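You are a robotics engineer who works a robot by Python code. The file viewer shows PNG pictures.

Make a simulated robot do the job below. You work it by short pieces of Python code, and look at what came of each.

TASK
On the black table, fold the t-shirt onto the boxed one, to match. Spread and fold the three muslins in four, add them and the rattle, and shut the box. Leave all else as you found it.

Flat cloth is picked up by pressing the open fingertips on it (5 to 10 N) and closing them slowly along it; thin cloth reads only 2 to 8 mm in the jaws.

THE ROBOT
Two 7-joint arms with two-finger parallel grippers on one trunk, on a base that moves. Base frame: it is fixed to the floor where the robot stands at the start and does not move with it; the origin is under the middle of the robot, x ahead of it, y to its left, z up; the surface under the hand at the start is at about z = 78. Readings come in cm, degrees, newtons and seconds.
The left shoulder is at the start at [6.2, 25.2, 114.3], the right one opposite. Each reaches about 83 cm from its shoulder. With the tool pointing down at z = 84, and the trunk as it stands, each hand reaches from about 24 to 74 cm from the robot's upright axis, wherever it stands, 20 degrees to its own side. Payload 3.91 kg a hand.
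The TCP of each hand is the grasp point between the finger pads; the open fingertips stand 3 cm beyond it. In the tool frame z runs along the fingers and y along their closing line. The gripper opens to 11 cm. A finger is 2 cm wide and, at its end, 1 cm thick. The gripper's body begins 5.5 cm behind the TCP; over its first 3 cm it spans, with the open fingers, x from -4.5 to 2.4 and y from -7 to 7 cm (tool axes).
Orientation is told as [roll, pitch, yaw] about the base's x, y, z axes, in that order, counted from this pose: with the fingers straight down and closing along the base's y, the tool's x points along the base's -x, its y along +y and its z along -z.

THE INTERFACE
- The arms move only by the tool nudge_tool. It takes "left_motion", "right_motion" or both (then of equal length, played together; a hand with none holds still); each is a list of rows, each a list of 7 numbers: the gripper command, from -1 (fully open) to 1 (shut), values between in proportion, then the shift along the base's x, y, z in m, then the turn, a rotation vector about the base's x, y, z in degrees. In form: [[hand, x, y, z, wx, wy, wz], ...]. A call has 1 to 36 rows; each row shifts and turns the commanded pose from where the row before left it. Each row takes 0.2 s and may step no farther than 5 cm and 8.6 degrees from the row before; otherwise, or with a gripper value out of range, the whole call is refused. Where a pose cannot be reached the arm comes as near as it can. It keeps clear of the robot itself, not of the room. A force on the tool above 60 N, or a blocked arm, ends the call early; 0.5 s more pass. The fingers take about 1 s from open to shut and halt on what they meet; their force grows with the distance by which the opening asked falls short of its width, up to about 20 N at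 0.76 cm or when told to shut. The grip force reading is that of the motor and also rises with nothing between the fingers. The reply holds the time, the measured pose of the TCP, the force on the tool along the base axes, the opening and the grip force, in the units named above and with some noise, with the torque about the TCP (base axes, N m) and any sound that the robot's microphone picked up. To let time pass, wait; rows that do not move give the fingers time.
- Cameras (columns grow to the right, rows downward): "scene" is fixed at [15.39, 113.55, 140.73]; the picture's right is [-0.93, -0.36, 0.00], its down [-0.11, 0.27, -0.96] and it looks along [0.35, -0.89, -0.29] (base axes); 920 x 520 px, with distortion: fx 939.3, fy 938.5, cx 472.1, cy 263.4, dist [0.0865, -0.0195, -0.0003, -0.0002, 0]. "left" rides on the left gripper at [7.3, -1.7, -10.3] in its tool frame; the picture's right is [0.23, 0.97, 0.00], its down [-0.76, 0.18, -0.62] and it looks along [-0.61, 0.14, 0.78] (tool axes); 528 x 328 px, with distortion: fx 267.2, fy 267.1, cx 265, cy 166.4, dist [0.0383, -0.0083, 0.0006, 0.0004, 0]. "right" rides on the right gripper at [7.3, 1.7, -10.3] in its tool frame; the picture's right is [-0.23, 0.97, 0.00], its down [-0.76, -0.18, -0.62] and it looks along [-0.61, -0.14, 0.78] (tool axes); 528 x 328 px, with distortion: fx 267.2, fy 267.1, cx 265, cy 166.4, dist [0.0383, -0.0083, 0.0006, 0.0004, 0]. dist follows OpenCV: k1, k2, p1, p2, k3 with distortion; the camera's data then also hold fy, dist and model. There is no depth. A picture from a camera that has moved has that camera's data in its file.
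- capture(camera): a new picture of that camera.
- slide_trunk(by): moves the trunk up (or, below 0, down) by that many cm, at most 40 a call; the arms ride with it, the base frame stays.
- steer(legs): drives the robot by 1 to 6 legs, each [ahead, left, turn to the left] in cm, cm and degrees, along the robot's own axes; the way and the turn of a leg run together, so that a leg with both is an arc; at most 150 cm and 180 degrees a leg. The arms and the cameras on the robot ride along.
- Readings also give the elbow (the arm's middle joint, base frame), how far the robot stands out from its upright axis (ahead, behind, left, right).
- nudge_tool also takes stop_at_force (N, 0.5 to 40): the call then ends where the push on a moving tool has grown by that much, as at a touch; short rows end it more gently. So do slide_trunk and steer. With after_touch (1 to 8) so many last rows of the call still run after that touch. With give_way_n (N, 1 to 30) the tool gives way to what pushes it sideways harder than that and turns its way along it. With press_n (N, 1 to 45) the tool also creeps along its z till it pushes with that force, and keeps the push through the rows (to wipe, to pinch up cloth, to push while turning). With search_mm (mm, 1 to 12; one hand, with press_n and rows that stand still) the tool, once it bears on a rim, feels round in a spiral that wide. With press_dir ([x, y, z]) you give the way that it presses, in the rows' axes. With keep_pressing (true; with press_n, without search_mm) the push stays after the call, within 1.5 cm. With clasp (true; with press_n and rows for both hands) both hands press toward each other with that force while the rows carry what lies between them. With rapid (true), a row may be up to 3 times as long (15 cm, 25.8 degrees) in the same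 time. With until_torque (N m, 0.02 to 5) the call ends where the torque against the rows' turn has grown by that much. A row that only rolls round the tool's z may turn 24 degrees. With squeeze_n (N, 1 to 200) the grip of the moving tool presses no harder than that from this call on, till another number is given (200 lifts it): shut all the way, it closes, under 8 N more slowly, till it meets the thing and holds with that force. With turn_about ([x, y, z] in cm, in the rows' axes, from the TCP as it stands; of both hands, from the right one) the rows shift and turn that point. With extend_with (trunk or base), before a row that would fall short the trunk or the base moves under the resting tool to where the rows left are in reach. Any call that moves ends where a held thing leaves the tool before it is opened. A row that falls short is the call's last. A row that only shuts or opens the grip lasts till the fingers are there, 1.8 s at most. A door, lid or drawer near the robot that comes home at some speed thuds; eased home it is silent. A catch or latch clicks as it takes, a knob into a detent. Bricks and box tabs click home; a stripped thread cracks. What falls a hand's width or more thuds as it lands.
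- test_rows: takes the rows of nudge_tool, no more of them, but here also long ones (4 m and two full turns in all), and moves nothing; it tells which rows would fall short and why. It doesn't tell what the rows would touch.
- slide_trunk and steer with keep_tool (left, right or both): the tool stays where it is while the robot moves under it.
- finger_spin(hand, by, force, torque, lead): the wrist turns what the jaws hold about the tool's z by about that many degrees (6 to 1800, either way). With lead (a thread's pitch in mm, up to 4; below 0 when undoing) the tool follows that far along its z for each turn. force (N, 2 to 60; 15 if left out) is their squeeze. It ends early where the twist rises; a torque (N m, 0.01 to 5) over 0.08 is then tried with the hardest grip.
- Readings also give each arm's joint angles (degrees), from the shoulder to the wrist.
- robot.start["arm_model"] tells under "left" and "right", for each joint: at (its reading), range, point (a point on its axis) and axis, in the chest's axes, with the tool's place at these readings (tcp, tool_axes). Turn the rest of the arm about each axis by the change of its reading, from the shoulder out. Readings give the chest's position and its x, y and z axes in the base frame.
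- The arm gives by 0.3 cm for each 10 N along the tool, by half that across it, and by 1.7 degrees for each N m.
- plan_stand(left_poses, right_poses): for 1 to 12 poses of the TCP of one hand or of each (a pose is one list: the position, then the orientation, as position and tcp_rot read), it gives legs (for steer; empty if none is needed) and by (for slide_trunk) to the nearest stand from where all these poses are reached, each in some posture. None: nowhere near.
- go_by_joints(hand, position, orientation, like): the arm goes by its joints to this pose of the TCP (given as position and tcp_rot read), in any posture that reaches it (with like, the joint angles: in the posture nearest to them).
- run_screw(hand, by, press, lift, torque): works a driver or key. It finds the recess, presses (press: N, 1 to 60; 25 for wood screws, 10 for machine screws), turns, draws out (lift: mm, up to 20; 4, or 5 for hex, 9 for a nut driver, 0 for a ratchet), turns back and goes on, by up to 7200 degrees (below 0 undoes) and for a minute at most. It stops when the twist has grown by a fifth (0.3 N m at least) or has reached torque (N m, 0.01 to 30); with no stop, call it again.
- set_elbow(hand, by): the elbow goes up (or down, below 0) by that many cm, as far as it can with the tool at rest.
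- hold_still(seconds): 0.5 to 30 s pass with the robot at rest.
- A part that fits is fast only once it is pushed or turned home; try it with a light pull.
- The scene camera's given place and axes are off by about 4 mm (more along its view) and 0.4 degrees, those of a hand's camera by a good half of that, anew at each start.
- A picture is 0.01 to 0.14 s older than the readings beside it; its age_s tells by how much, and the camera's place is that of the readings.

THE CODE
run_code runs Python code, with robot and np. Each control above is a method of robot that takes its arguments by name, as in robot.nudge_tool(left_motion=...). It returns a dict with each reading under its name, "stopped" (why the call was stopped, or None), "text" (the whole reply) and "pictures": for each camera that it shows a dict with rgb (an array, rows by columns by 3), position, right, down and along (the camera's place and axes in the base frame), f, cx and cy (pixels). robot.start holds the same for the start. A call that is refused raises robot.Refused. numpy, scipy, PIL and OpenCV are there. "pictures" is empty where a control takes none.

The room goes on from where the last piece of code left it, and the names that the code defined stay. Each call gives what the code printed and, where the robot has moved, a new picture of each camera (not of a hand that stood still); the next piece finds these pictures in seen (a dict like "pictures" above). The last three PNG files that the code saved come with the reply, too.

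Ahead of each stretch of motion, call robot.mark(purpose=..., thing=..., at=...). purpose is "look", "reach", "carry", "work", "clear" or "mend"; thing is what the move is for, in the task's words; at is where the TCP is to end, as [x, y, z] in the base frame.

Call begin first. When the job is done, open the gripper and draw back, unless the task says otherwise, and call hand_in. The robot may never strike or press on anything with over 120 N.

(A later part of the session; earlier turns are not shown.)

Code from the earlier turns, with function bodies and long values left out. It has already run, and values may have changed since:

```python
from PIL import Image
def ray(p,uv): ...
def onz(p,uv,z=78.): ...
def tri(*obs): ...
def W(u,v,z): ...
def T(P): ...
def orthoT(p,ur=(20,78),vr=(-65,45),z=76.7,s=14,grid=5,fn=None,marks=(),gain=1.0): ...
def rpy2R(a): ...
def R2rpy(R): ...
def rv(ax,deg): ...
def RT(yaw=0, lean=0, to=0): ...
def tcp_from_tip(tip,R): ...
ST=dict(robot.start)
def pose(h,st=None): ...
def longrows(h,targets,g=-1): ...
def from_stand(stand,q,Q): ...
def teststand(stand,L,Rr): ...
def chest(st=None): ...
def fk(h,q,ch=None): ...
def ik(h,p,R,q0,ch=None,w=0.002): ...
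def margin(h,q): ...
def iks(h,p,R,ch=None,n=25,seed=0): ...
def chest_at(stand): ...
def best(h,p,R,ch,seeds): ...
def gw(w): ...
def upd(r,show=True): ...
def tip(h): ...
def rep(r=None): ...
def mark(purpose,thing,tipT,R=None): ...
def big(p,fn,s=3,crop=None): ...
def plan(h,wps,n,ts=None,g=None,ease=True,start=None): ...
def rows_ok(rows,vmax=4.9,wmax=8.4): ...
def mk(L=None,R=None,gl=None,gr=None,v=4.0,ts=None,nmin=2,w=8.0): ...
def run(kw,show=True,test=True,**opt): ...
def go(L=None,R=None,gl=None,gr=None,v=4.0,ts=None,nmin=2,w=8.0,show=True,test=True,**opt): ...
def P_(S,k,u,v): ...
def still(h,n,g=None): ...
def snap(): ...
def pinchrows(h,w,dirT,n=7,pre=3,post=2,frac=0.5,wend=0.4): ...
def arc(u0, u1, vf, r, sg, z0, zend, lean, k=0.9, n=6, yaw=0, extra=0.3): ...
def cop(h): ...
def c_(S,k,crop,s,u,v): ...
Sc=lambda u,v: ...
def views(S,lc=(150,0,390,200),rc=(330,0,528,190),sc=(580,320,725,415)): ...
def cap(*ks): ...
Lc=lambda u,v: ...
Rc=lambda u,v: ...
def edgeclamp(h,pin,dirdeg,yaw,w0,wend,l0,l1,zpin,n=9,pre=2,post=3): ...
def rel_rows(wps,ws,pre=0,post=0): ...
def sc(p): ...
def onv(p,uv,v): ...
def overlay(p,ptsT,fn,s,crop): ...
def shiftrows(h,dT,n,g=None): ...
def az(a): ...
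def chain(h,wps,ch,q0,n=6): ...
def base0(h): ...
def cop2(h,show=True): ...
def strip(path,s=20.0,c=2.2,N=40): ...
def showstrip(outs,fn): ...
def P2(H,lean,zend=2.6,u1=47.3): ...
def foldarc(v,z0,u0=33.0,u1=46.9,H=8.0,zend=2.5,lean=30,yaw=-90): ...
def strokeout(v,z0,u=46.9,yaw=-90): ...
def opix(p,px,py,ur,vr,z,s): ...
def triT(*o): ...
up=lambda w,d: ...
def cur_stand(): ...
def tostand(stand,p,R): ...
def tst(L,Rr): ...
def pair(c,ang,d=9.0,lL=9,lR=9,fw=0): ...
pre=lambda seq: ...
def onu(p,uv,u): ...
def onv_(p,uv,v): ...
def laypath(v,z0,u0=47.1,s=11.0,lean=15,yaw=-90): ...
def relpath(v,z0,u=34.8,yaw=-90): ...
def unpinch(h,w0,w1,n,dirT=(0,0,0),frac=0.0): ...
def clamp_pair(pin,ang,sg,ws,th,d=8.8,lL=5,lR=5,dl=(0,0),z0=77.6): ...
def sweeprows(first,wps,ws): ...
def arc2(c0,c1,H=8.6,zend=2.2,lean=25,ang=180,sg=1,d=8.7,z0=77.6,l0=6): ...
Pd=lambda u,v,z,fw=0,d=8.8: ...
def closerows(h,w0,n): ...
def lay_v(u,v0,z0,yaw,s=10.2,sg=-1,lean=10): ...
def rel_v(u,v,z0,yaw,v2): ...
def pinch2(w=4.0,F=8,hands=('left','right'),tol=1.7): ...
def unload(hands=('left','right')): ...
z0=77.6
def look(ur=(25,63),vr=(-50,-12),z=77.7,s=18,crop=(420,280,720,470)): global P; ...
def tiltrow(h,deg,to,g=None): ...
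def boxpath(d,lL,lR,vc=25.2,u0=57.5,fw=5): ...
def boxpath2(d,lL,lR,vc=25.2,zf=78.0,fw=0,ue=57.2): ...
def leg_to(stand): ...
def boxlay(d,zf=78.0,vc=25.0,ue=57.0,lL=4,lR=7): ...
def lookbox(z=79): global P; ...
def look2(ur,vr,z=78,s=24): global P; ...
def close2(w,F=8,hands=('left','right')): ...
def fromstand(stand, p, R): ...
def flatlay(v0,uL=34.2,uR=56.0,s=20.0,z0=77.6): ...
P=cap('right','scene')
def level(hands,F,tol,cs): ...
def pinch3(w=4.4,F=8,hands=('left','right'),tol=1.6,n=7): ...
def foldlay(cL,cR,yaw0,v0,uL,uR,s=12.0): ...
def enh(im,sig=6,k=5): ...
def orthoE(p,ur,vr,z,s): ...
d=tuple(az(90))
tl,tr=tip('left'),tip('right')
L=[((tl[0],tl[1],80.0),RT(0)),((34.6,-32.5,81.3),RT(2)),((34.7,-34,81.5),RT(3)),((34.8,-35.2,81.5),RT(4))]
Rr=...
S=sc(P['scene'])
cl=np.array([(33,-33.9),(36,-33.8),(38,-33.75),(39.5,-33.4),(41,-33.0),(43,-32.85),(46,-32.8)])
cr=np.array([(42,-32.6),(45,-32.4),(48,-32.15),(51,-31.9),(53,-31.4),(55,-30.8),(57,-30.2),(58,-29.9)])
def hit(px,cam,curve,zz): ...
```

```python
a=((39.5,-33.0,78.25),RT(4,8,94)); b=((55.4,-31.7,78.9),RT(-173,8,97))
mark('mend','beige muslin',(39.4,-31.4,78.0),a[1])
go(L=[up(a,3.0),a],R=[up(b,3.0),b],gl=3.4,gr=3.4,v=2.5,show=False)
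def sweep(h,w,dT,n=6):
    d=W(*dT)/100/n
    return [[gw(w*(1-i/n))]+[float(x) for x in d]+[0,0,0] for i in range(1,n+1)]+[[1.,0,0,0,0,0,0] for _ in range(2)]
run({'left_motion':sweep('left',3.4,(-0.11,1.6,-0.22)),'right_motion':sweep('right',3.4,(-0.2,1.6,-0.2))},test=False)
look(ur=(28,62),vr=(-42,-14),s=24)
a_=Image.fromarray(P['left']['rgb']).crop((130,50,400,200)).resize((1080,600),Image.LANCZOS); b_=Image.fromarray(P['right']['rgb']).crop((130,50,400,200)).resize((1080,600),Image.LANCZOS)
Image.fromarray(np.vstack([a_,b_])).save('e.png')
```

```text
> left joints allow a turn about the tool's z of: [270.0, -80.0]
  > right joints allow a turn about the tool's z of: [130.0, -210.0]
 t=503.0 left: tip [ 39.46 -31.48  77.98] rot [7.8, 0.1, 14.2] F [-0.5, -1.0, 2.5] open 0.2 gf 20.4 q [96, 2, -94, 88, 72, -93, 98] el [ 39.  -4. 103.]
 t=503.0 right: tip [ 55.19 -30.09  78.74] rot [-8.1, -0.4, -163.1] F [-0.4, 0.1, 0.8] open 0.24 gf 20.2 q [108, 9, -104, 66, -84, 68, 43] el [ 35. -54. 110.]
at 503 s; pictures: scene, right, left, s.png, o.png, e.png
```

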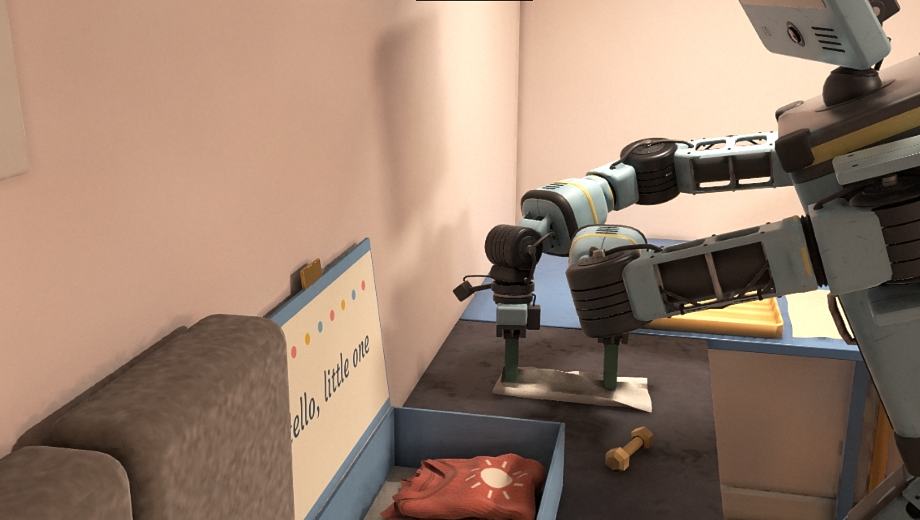

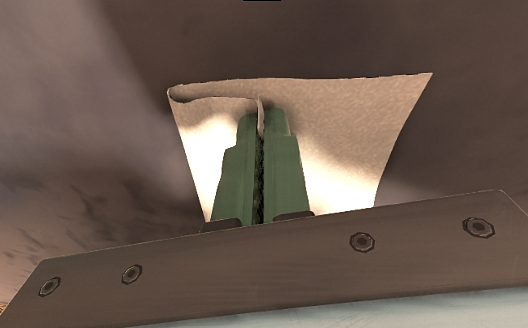

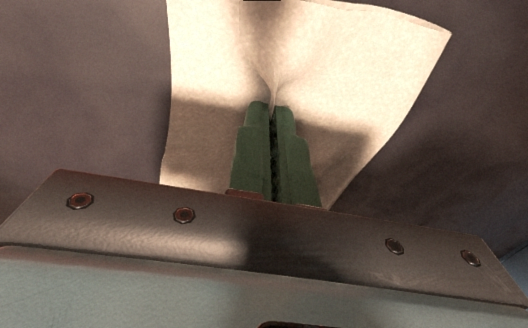

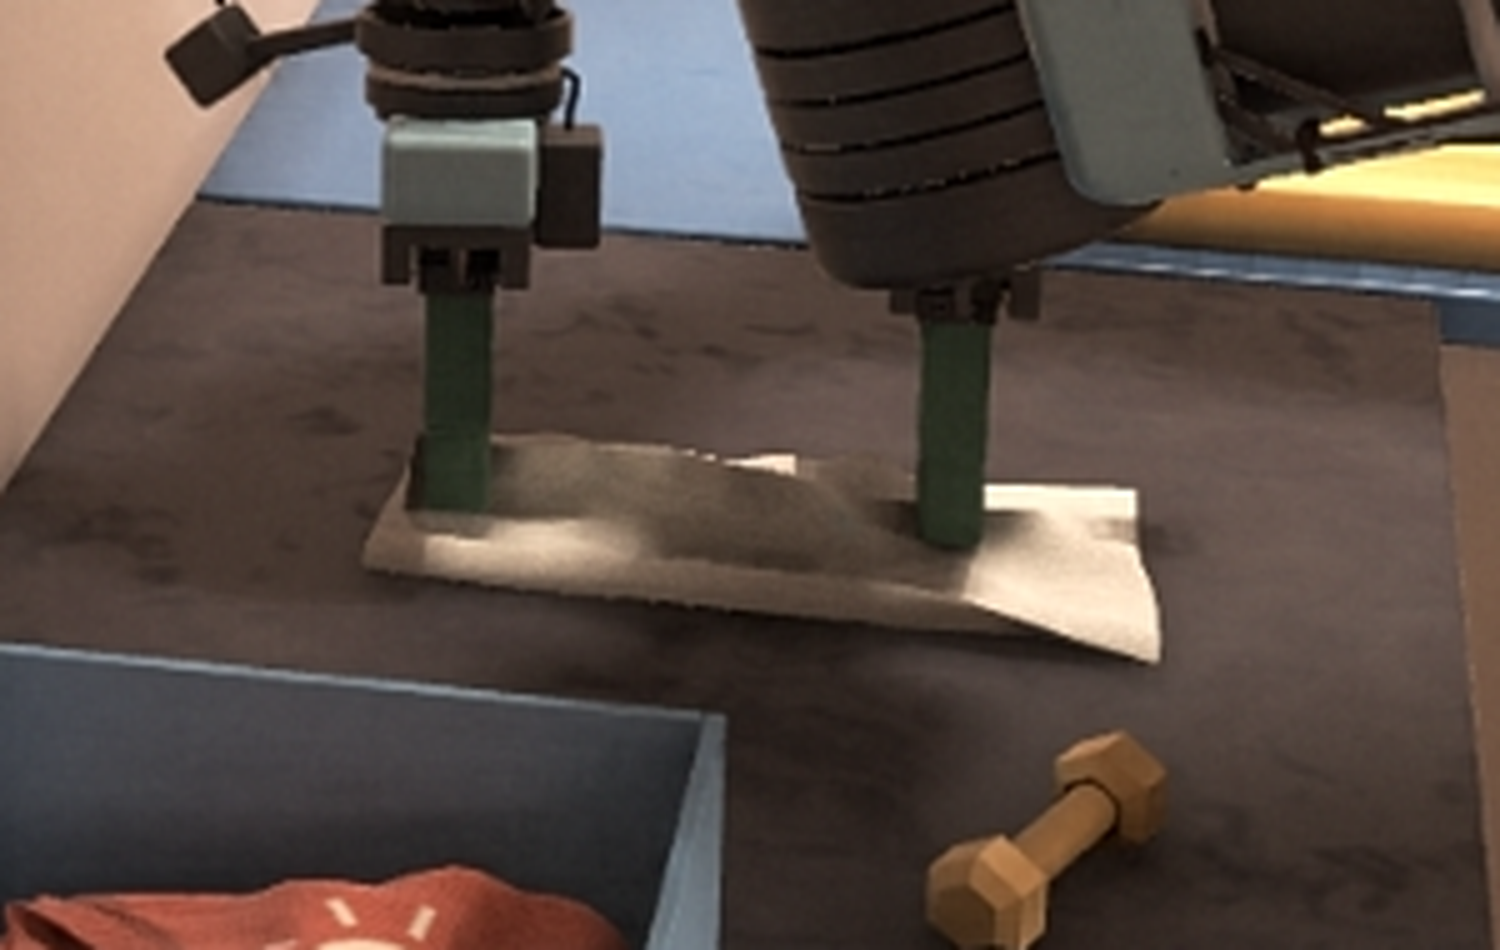

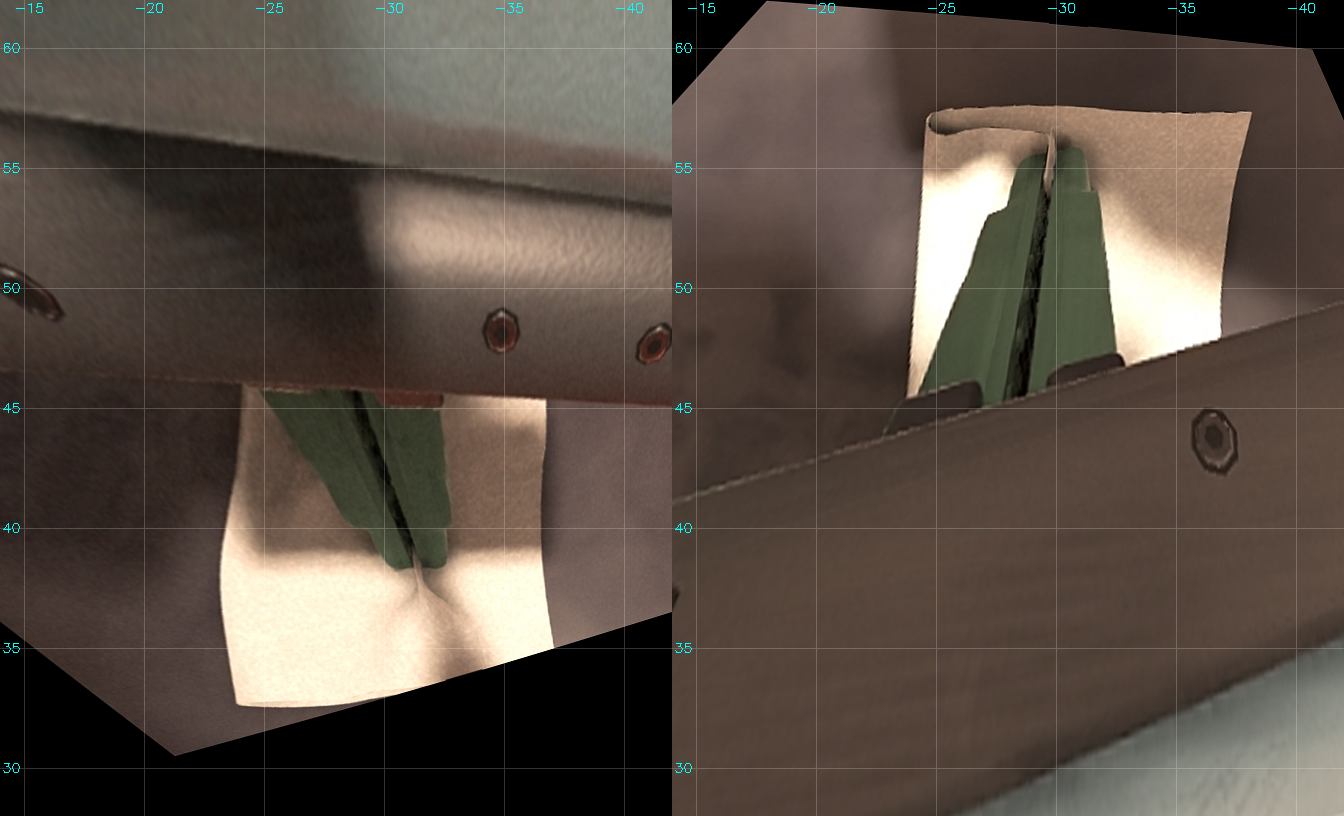

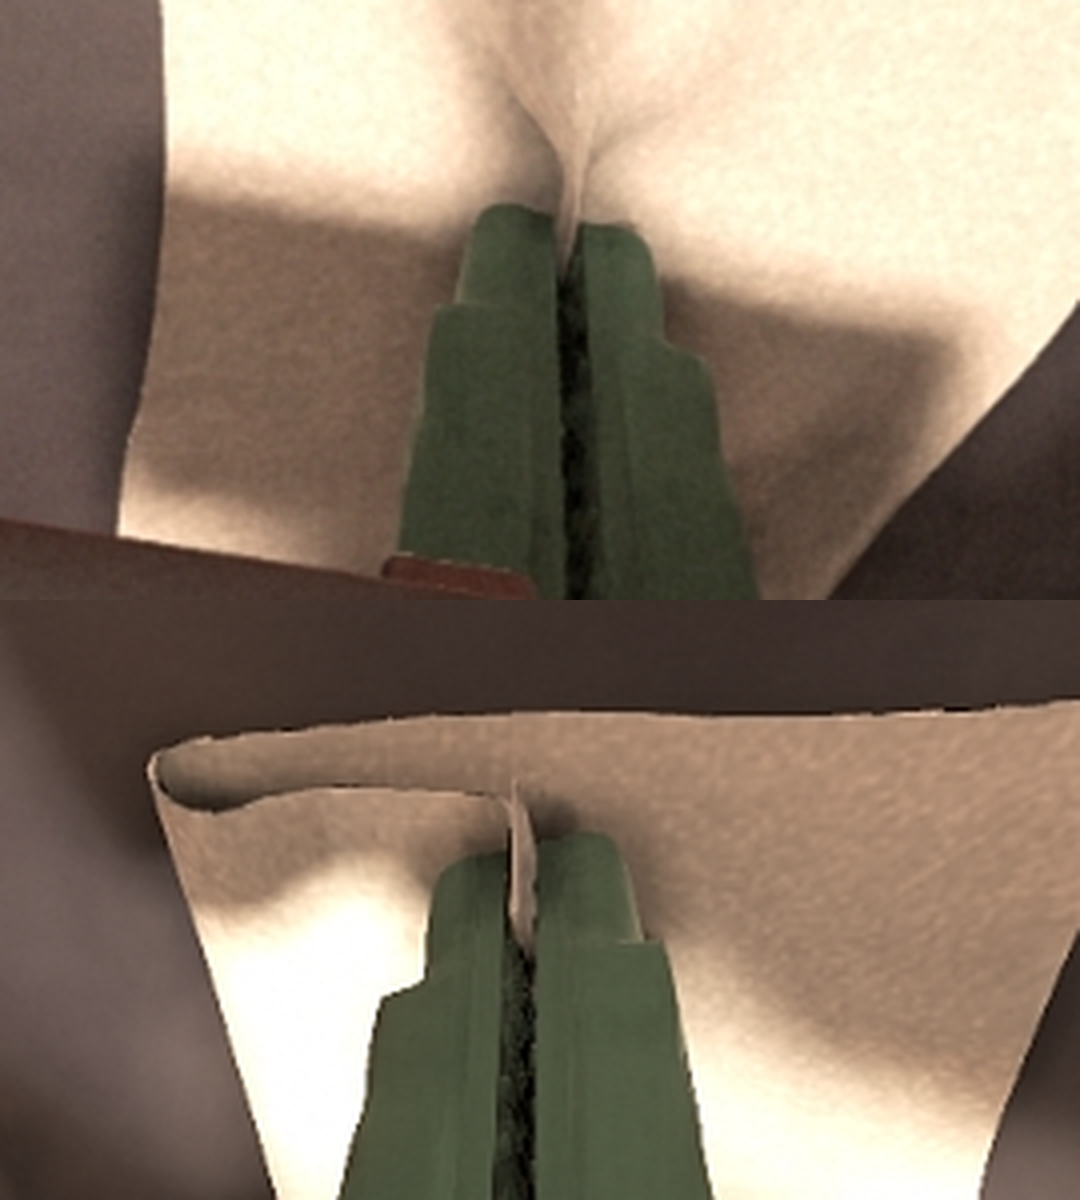

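```python
L=[((39.5,-29.5,80.3),RT(3,2,94)),((39.5,-26.0,80.3),RT(2,-3,94)),((39.5,-25.3,79.6),RT(2,-3,94)),((39.0,-25.6,83),RT(2)),((34.9,-34,82),RT(3))]
Rr=[((55.2,-28.6,80.9),RT(-175,2,97)),((55.2,-26.2,80.9),RT(-178,-3,94)),((55.2,-25.6,80.2),RT(-178,-3,94)),((55.3,-25.9,83.6),RT(-180)),((56.0,-34.6,82.6),RT(-183))]
mark('mend','beige muslin',L[-1][0],L[-1][1])
g=[(0,0),(0.42,0),(0.52,2.6),(0.65,2.6),(0.85,4.4),(1,4.4)]
go(L=L,R=Rr,gl=g,gr=g,ts=[0.13,0.32,0.48,0.7,1],nmin=16,v=3.2,show=False)
look(ur=(28,62),vr=(-42,-14),s=24)
```

```text
at 507 s; pictures: scene, right, left, s.png, o.png
```

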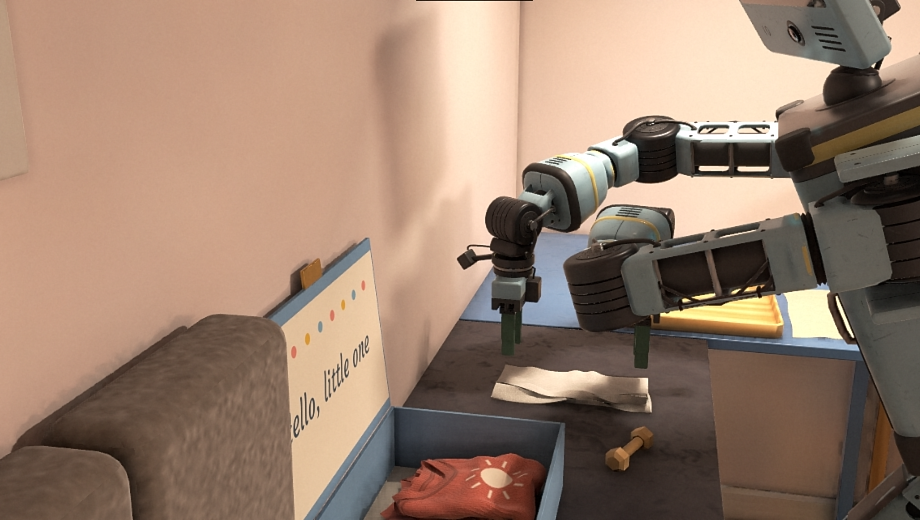

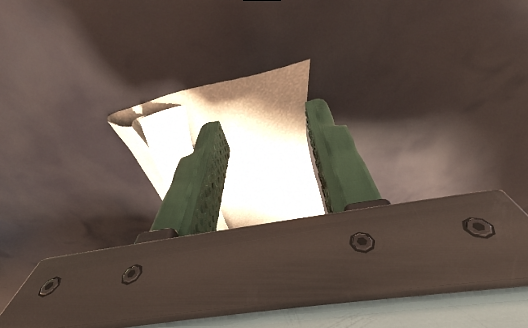

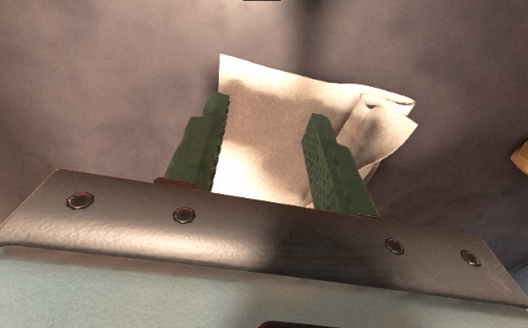

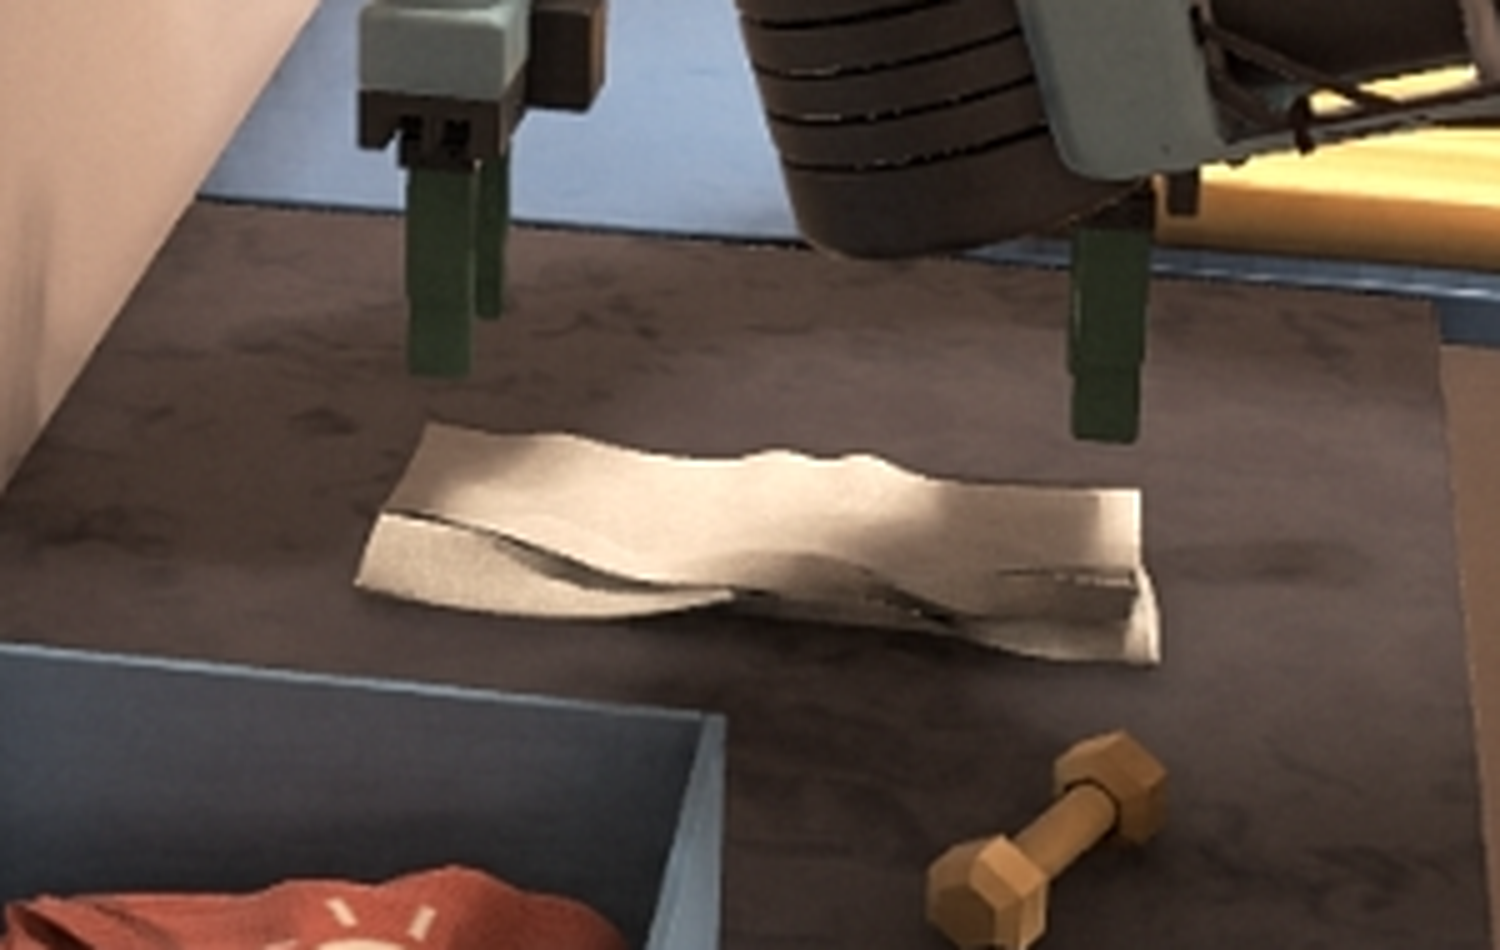

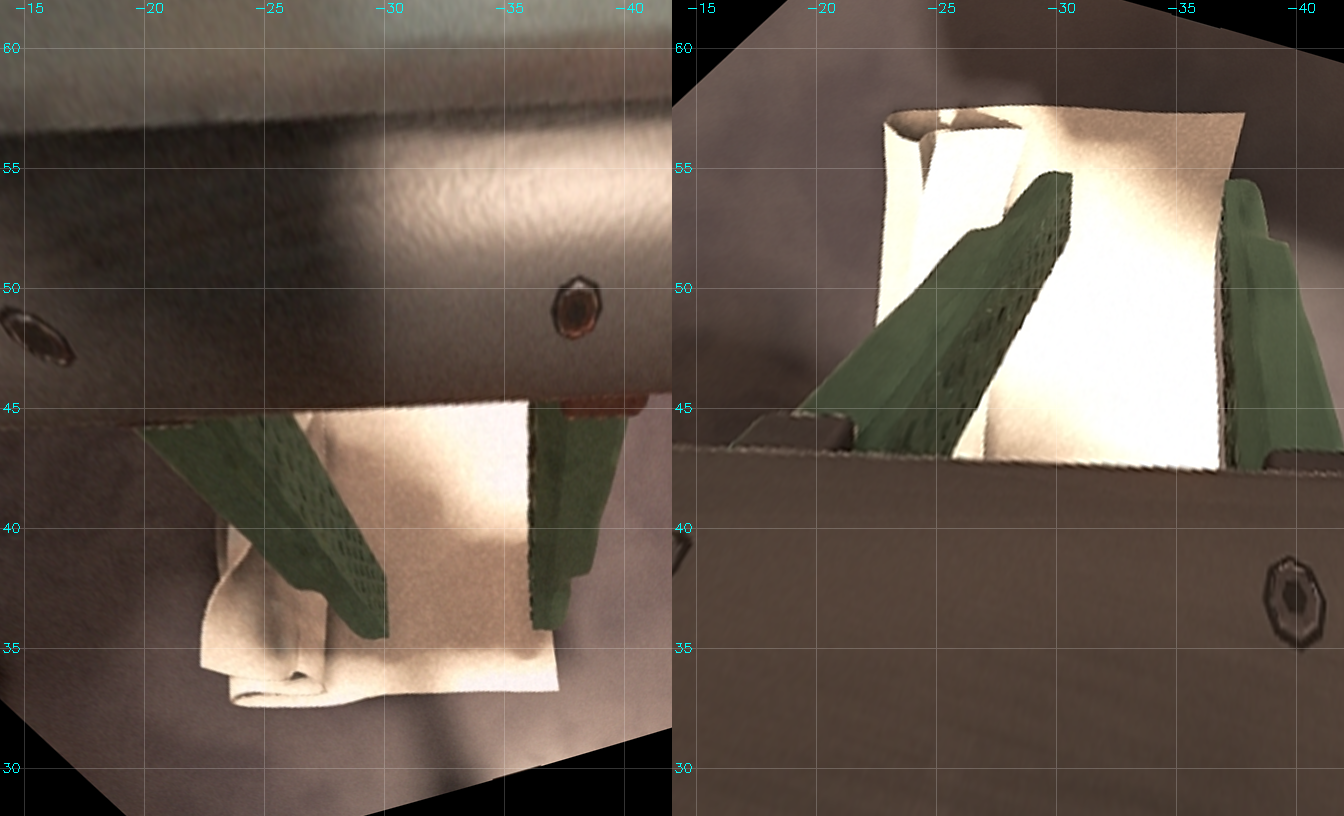

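```python
a=((34.45,-34.1,78.45),RT(1.5)); b=((56.05,-34.6,79.05),RT(-181,0.3,90))
mark('mend','beige muslin',(34.45,-34.1,77.7),a[1])
go(L=[up(a,1.2),a],R=[up(b,1.2),b],gl=4.2,gr=4.2,v=2.5,show=False)
print(pinch3(4.2,F=8,n=6))
look(ur=(28,62),vr=(-42,-14),s=24)
```

```text
left CoP along tool y (az 92) 0.74 tool x -0.15 F [1.4 0.7 9.5] tip [ 34.42 -34.17  77.7 ]
right CoP along tool y (az -91) -1.39 tool x -0.01 F [-2.  -2.2 10.5] tip [ 56.11 -34.52  78.29]
[(0.41, 2.8, 516.4), (0.48, 2.8, 516.4)]
[(0.2, 19.4, np.float64(77.73), 517.6), (0.2, 20.2, np.float64(78.31), 517.6)]
True
at 518 s; pictures: scene, right, left, s.png, o.png
```

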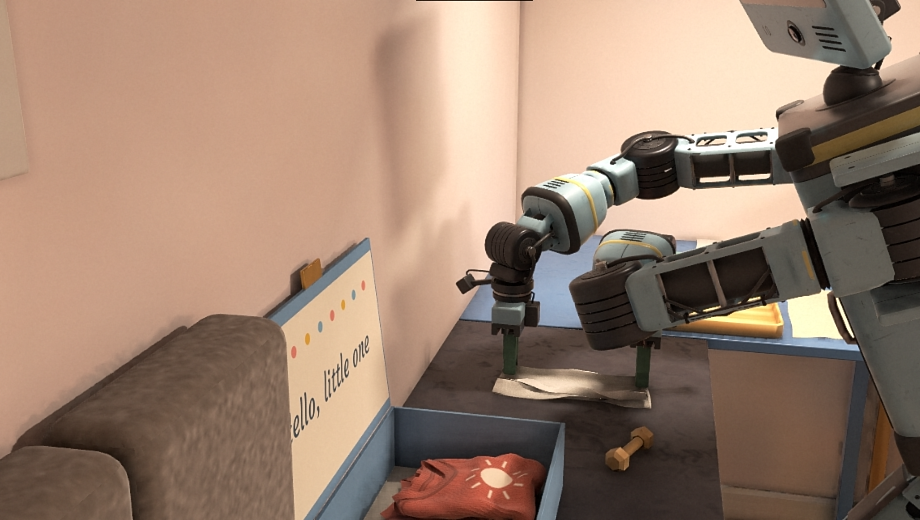

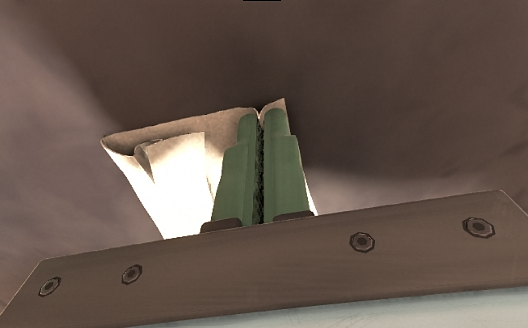

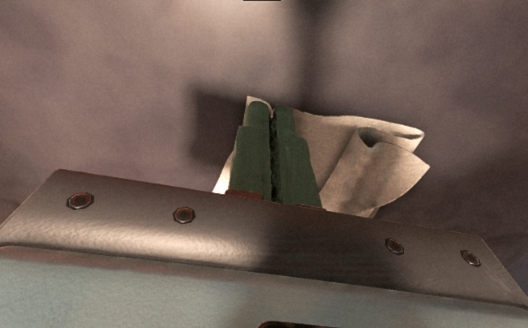

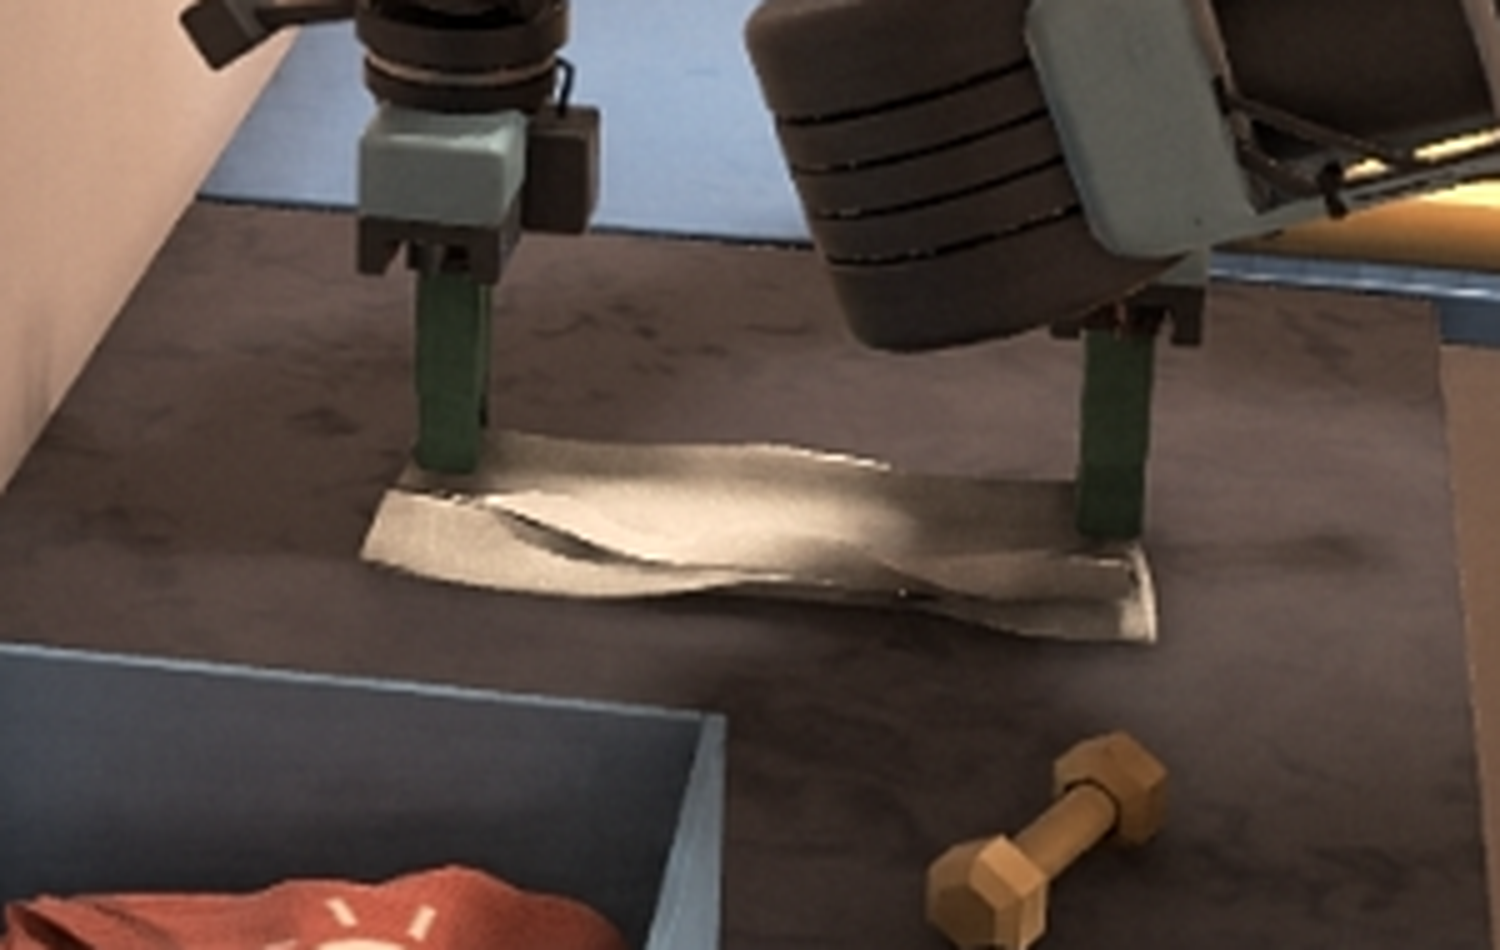

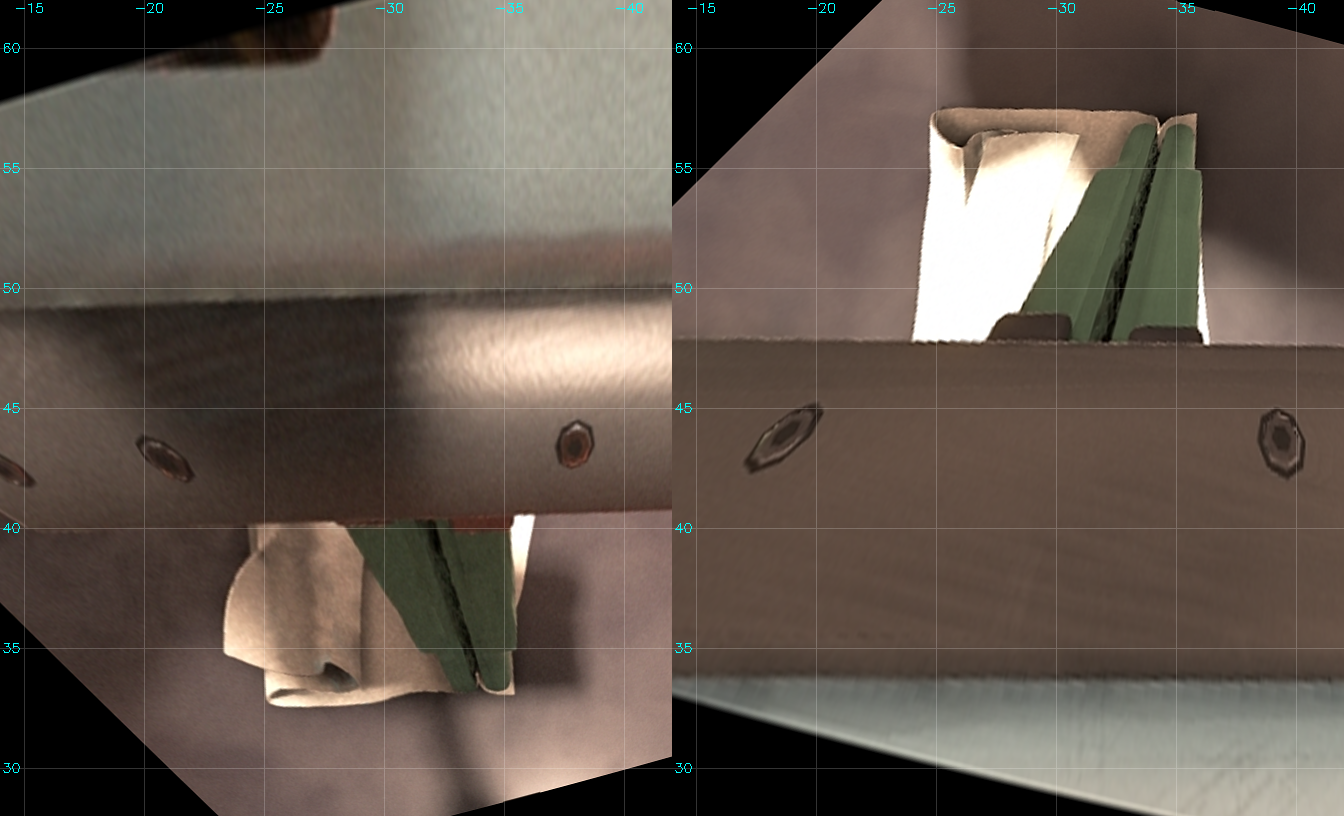

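```python
L=[((34.4,-34.2,82),RT(1)),((34.3,-36,93),RT(0)),((34.3,-39.5,100.5),RT(0))]
Rr=[((56.1,-34.5,82.6),RT(-181)),((56.0,-36,93.6),RT(-180)),((56.0,-39.5,101.1),RT(-180))]
mark('work','beige muslin',L[-1][0],L[-1][1])
go(L=L,R=Rr,v=3.2)
P=cap(); big(P['scene'],'s.png',4,(440,200,720,420)); big(P['left'],'l.png',2); big(P['right'],'r.png',2)
```

```text
> left joints allow a turn about the tool's z of: [270.0, -70.0]
  > right joints allow a turn about the tool's z of: [130.0, -220.0]
 t=520.1 left: tip [ 34.34 -39.5  100.41] rot [0.0, 0.1, 10.1] F [-0.5, 0.0, -0.2] open 0.2 gf 20.1 q [120, -8, -81, 90, 94, -99, 105] el [ 39.  -9. 118.]
 t=520.1 right: tip [ 55.94 -39.59 100.98] rot [0.2, -0.4, -170.2] F [-0.8, 0.2, -0.6] open 0.2 gf 20.3 q [130, 19, -99, 74, -76, 90, 47] el [ 33. -60. 122.]
at 520 s; pictures: scene, right, left, s.png, l.png, r.png
```

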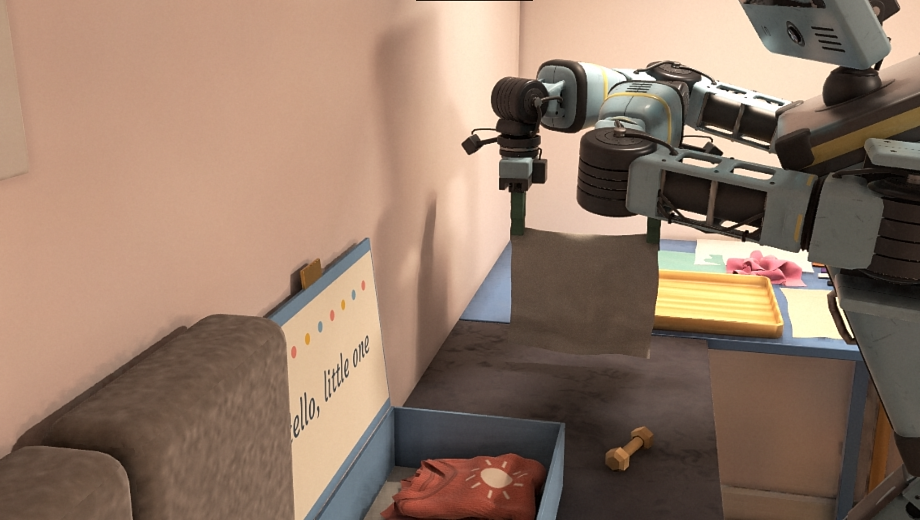

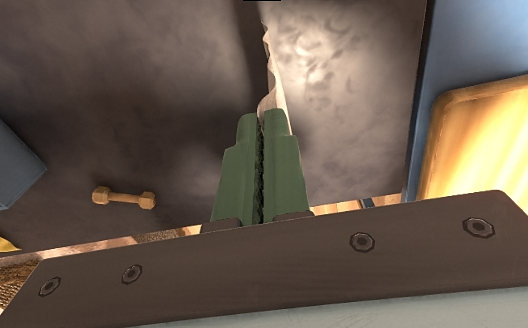

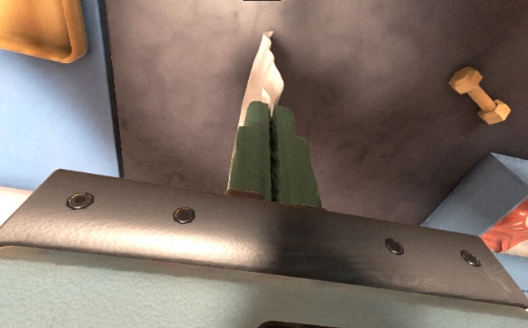

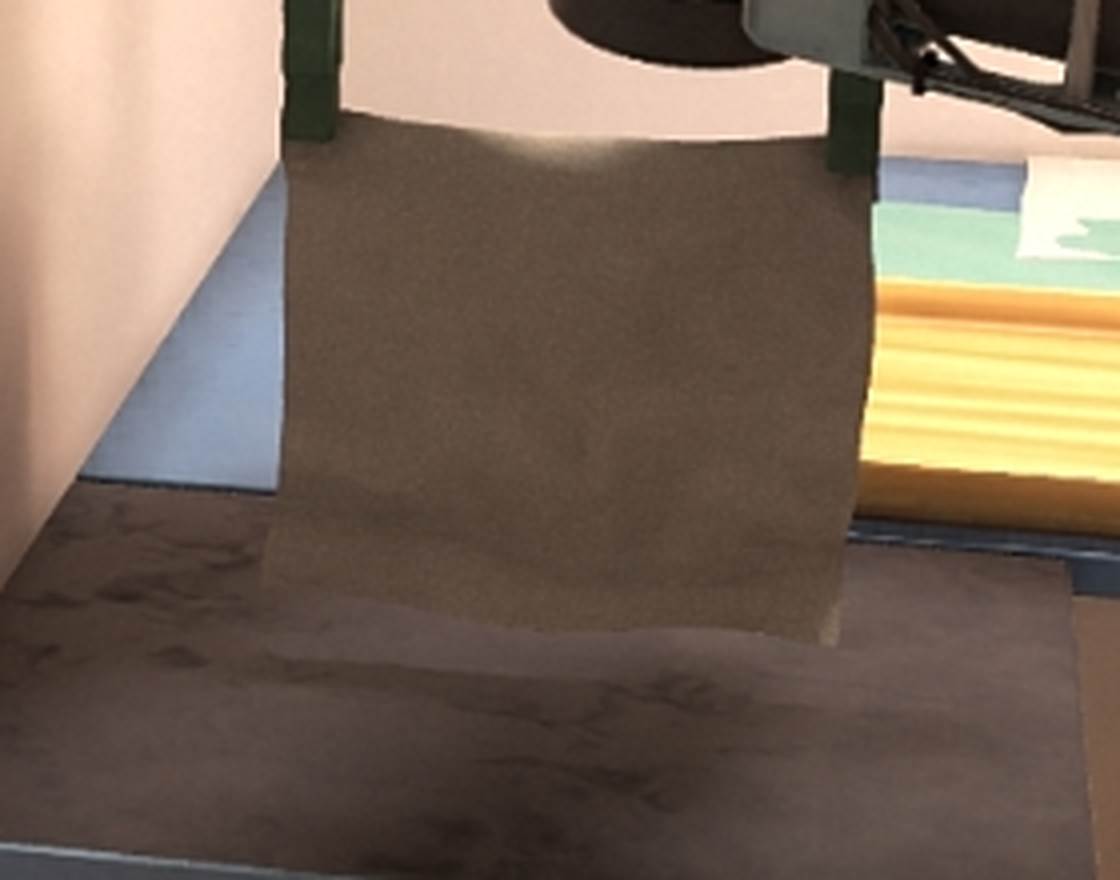

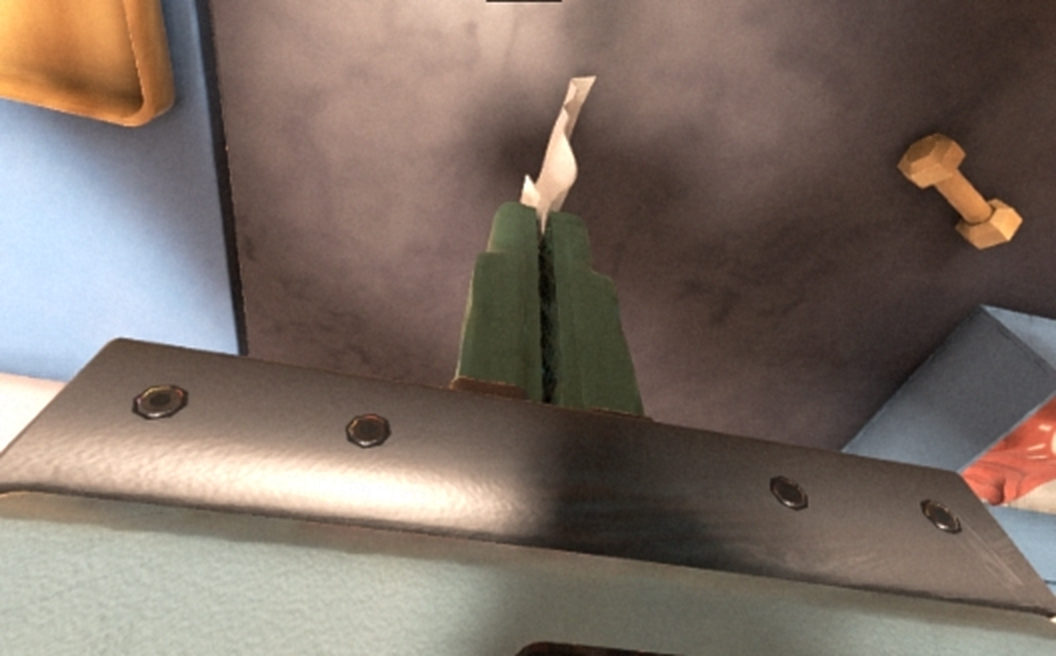

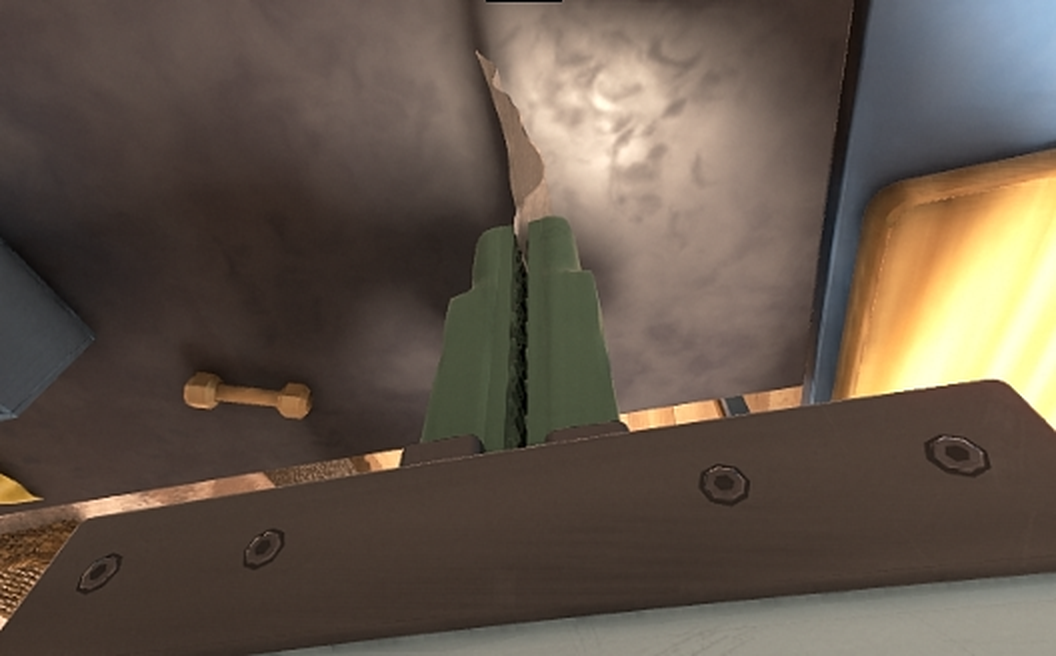

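```python
path=[(-39.0,20.4,0),(-36.0,18.6,1),(-30.3,12.4,3),(-24.2,6.0,6),(-21.4,3.6,8)]
L=[((34.3,v,z0+h),RT(0,l,-90)) for v,h,l in path]; Rr=[((56.0,v,z0+h+0.6),RT(-180,l,-90)) for v,h,l in path]
mark('work','beige muslin',L[-1][0],L[-1][1])
go(L=L,R=Rr,v=2.5)
look(ur=(28,62),vr=(-44,-16),s=24)
```

```text
> left joints allow a turn about the tool's z of: [290.0, -90.0]
  > right joints allow a turn about the tool's z of: [110.0, -220.0]
 t=524.1 left: tip [ 34.3  -21.38  81.25] rot [-7.8, 0.0, 10.2] F [-0.4, -0.2, -0.2] open 0.2 gf 19.3 q [101, 29, -97, 125, 69, -78, 104] el [ 39.  12. 106.]
 t=524.1 right: tip [ 56.02 -21.32  81.8 ] rot [7.8, 0.1, -169.9] F [-0.7, 0.4, -0.4] open 0.2 gf 19.7 q [110, -17, -108, 40, -86, 82, 51] el [ 35. -39. 111.]
at 524 s; pictures: scene, right, left, s.png, o.png
```

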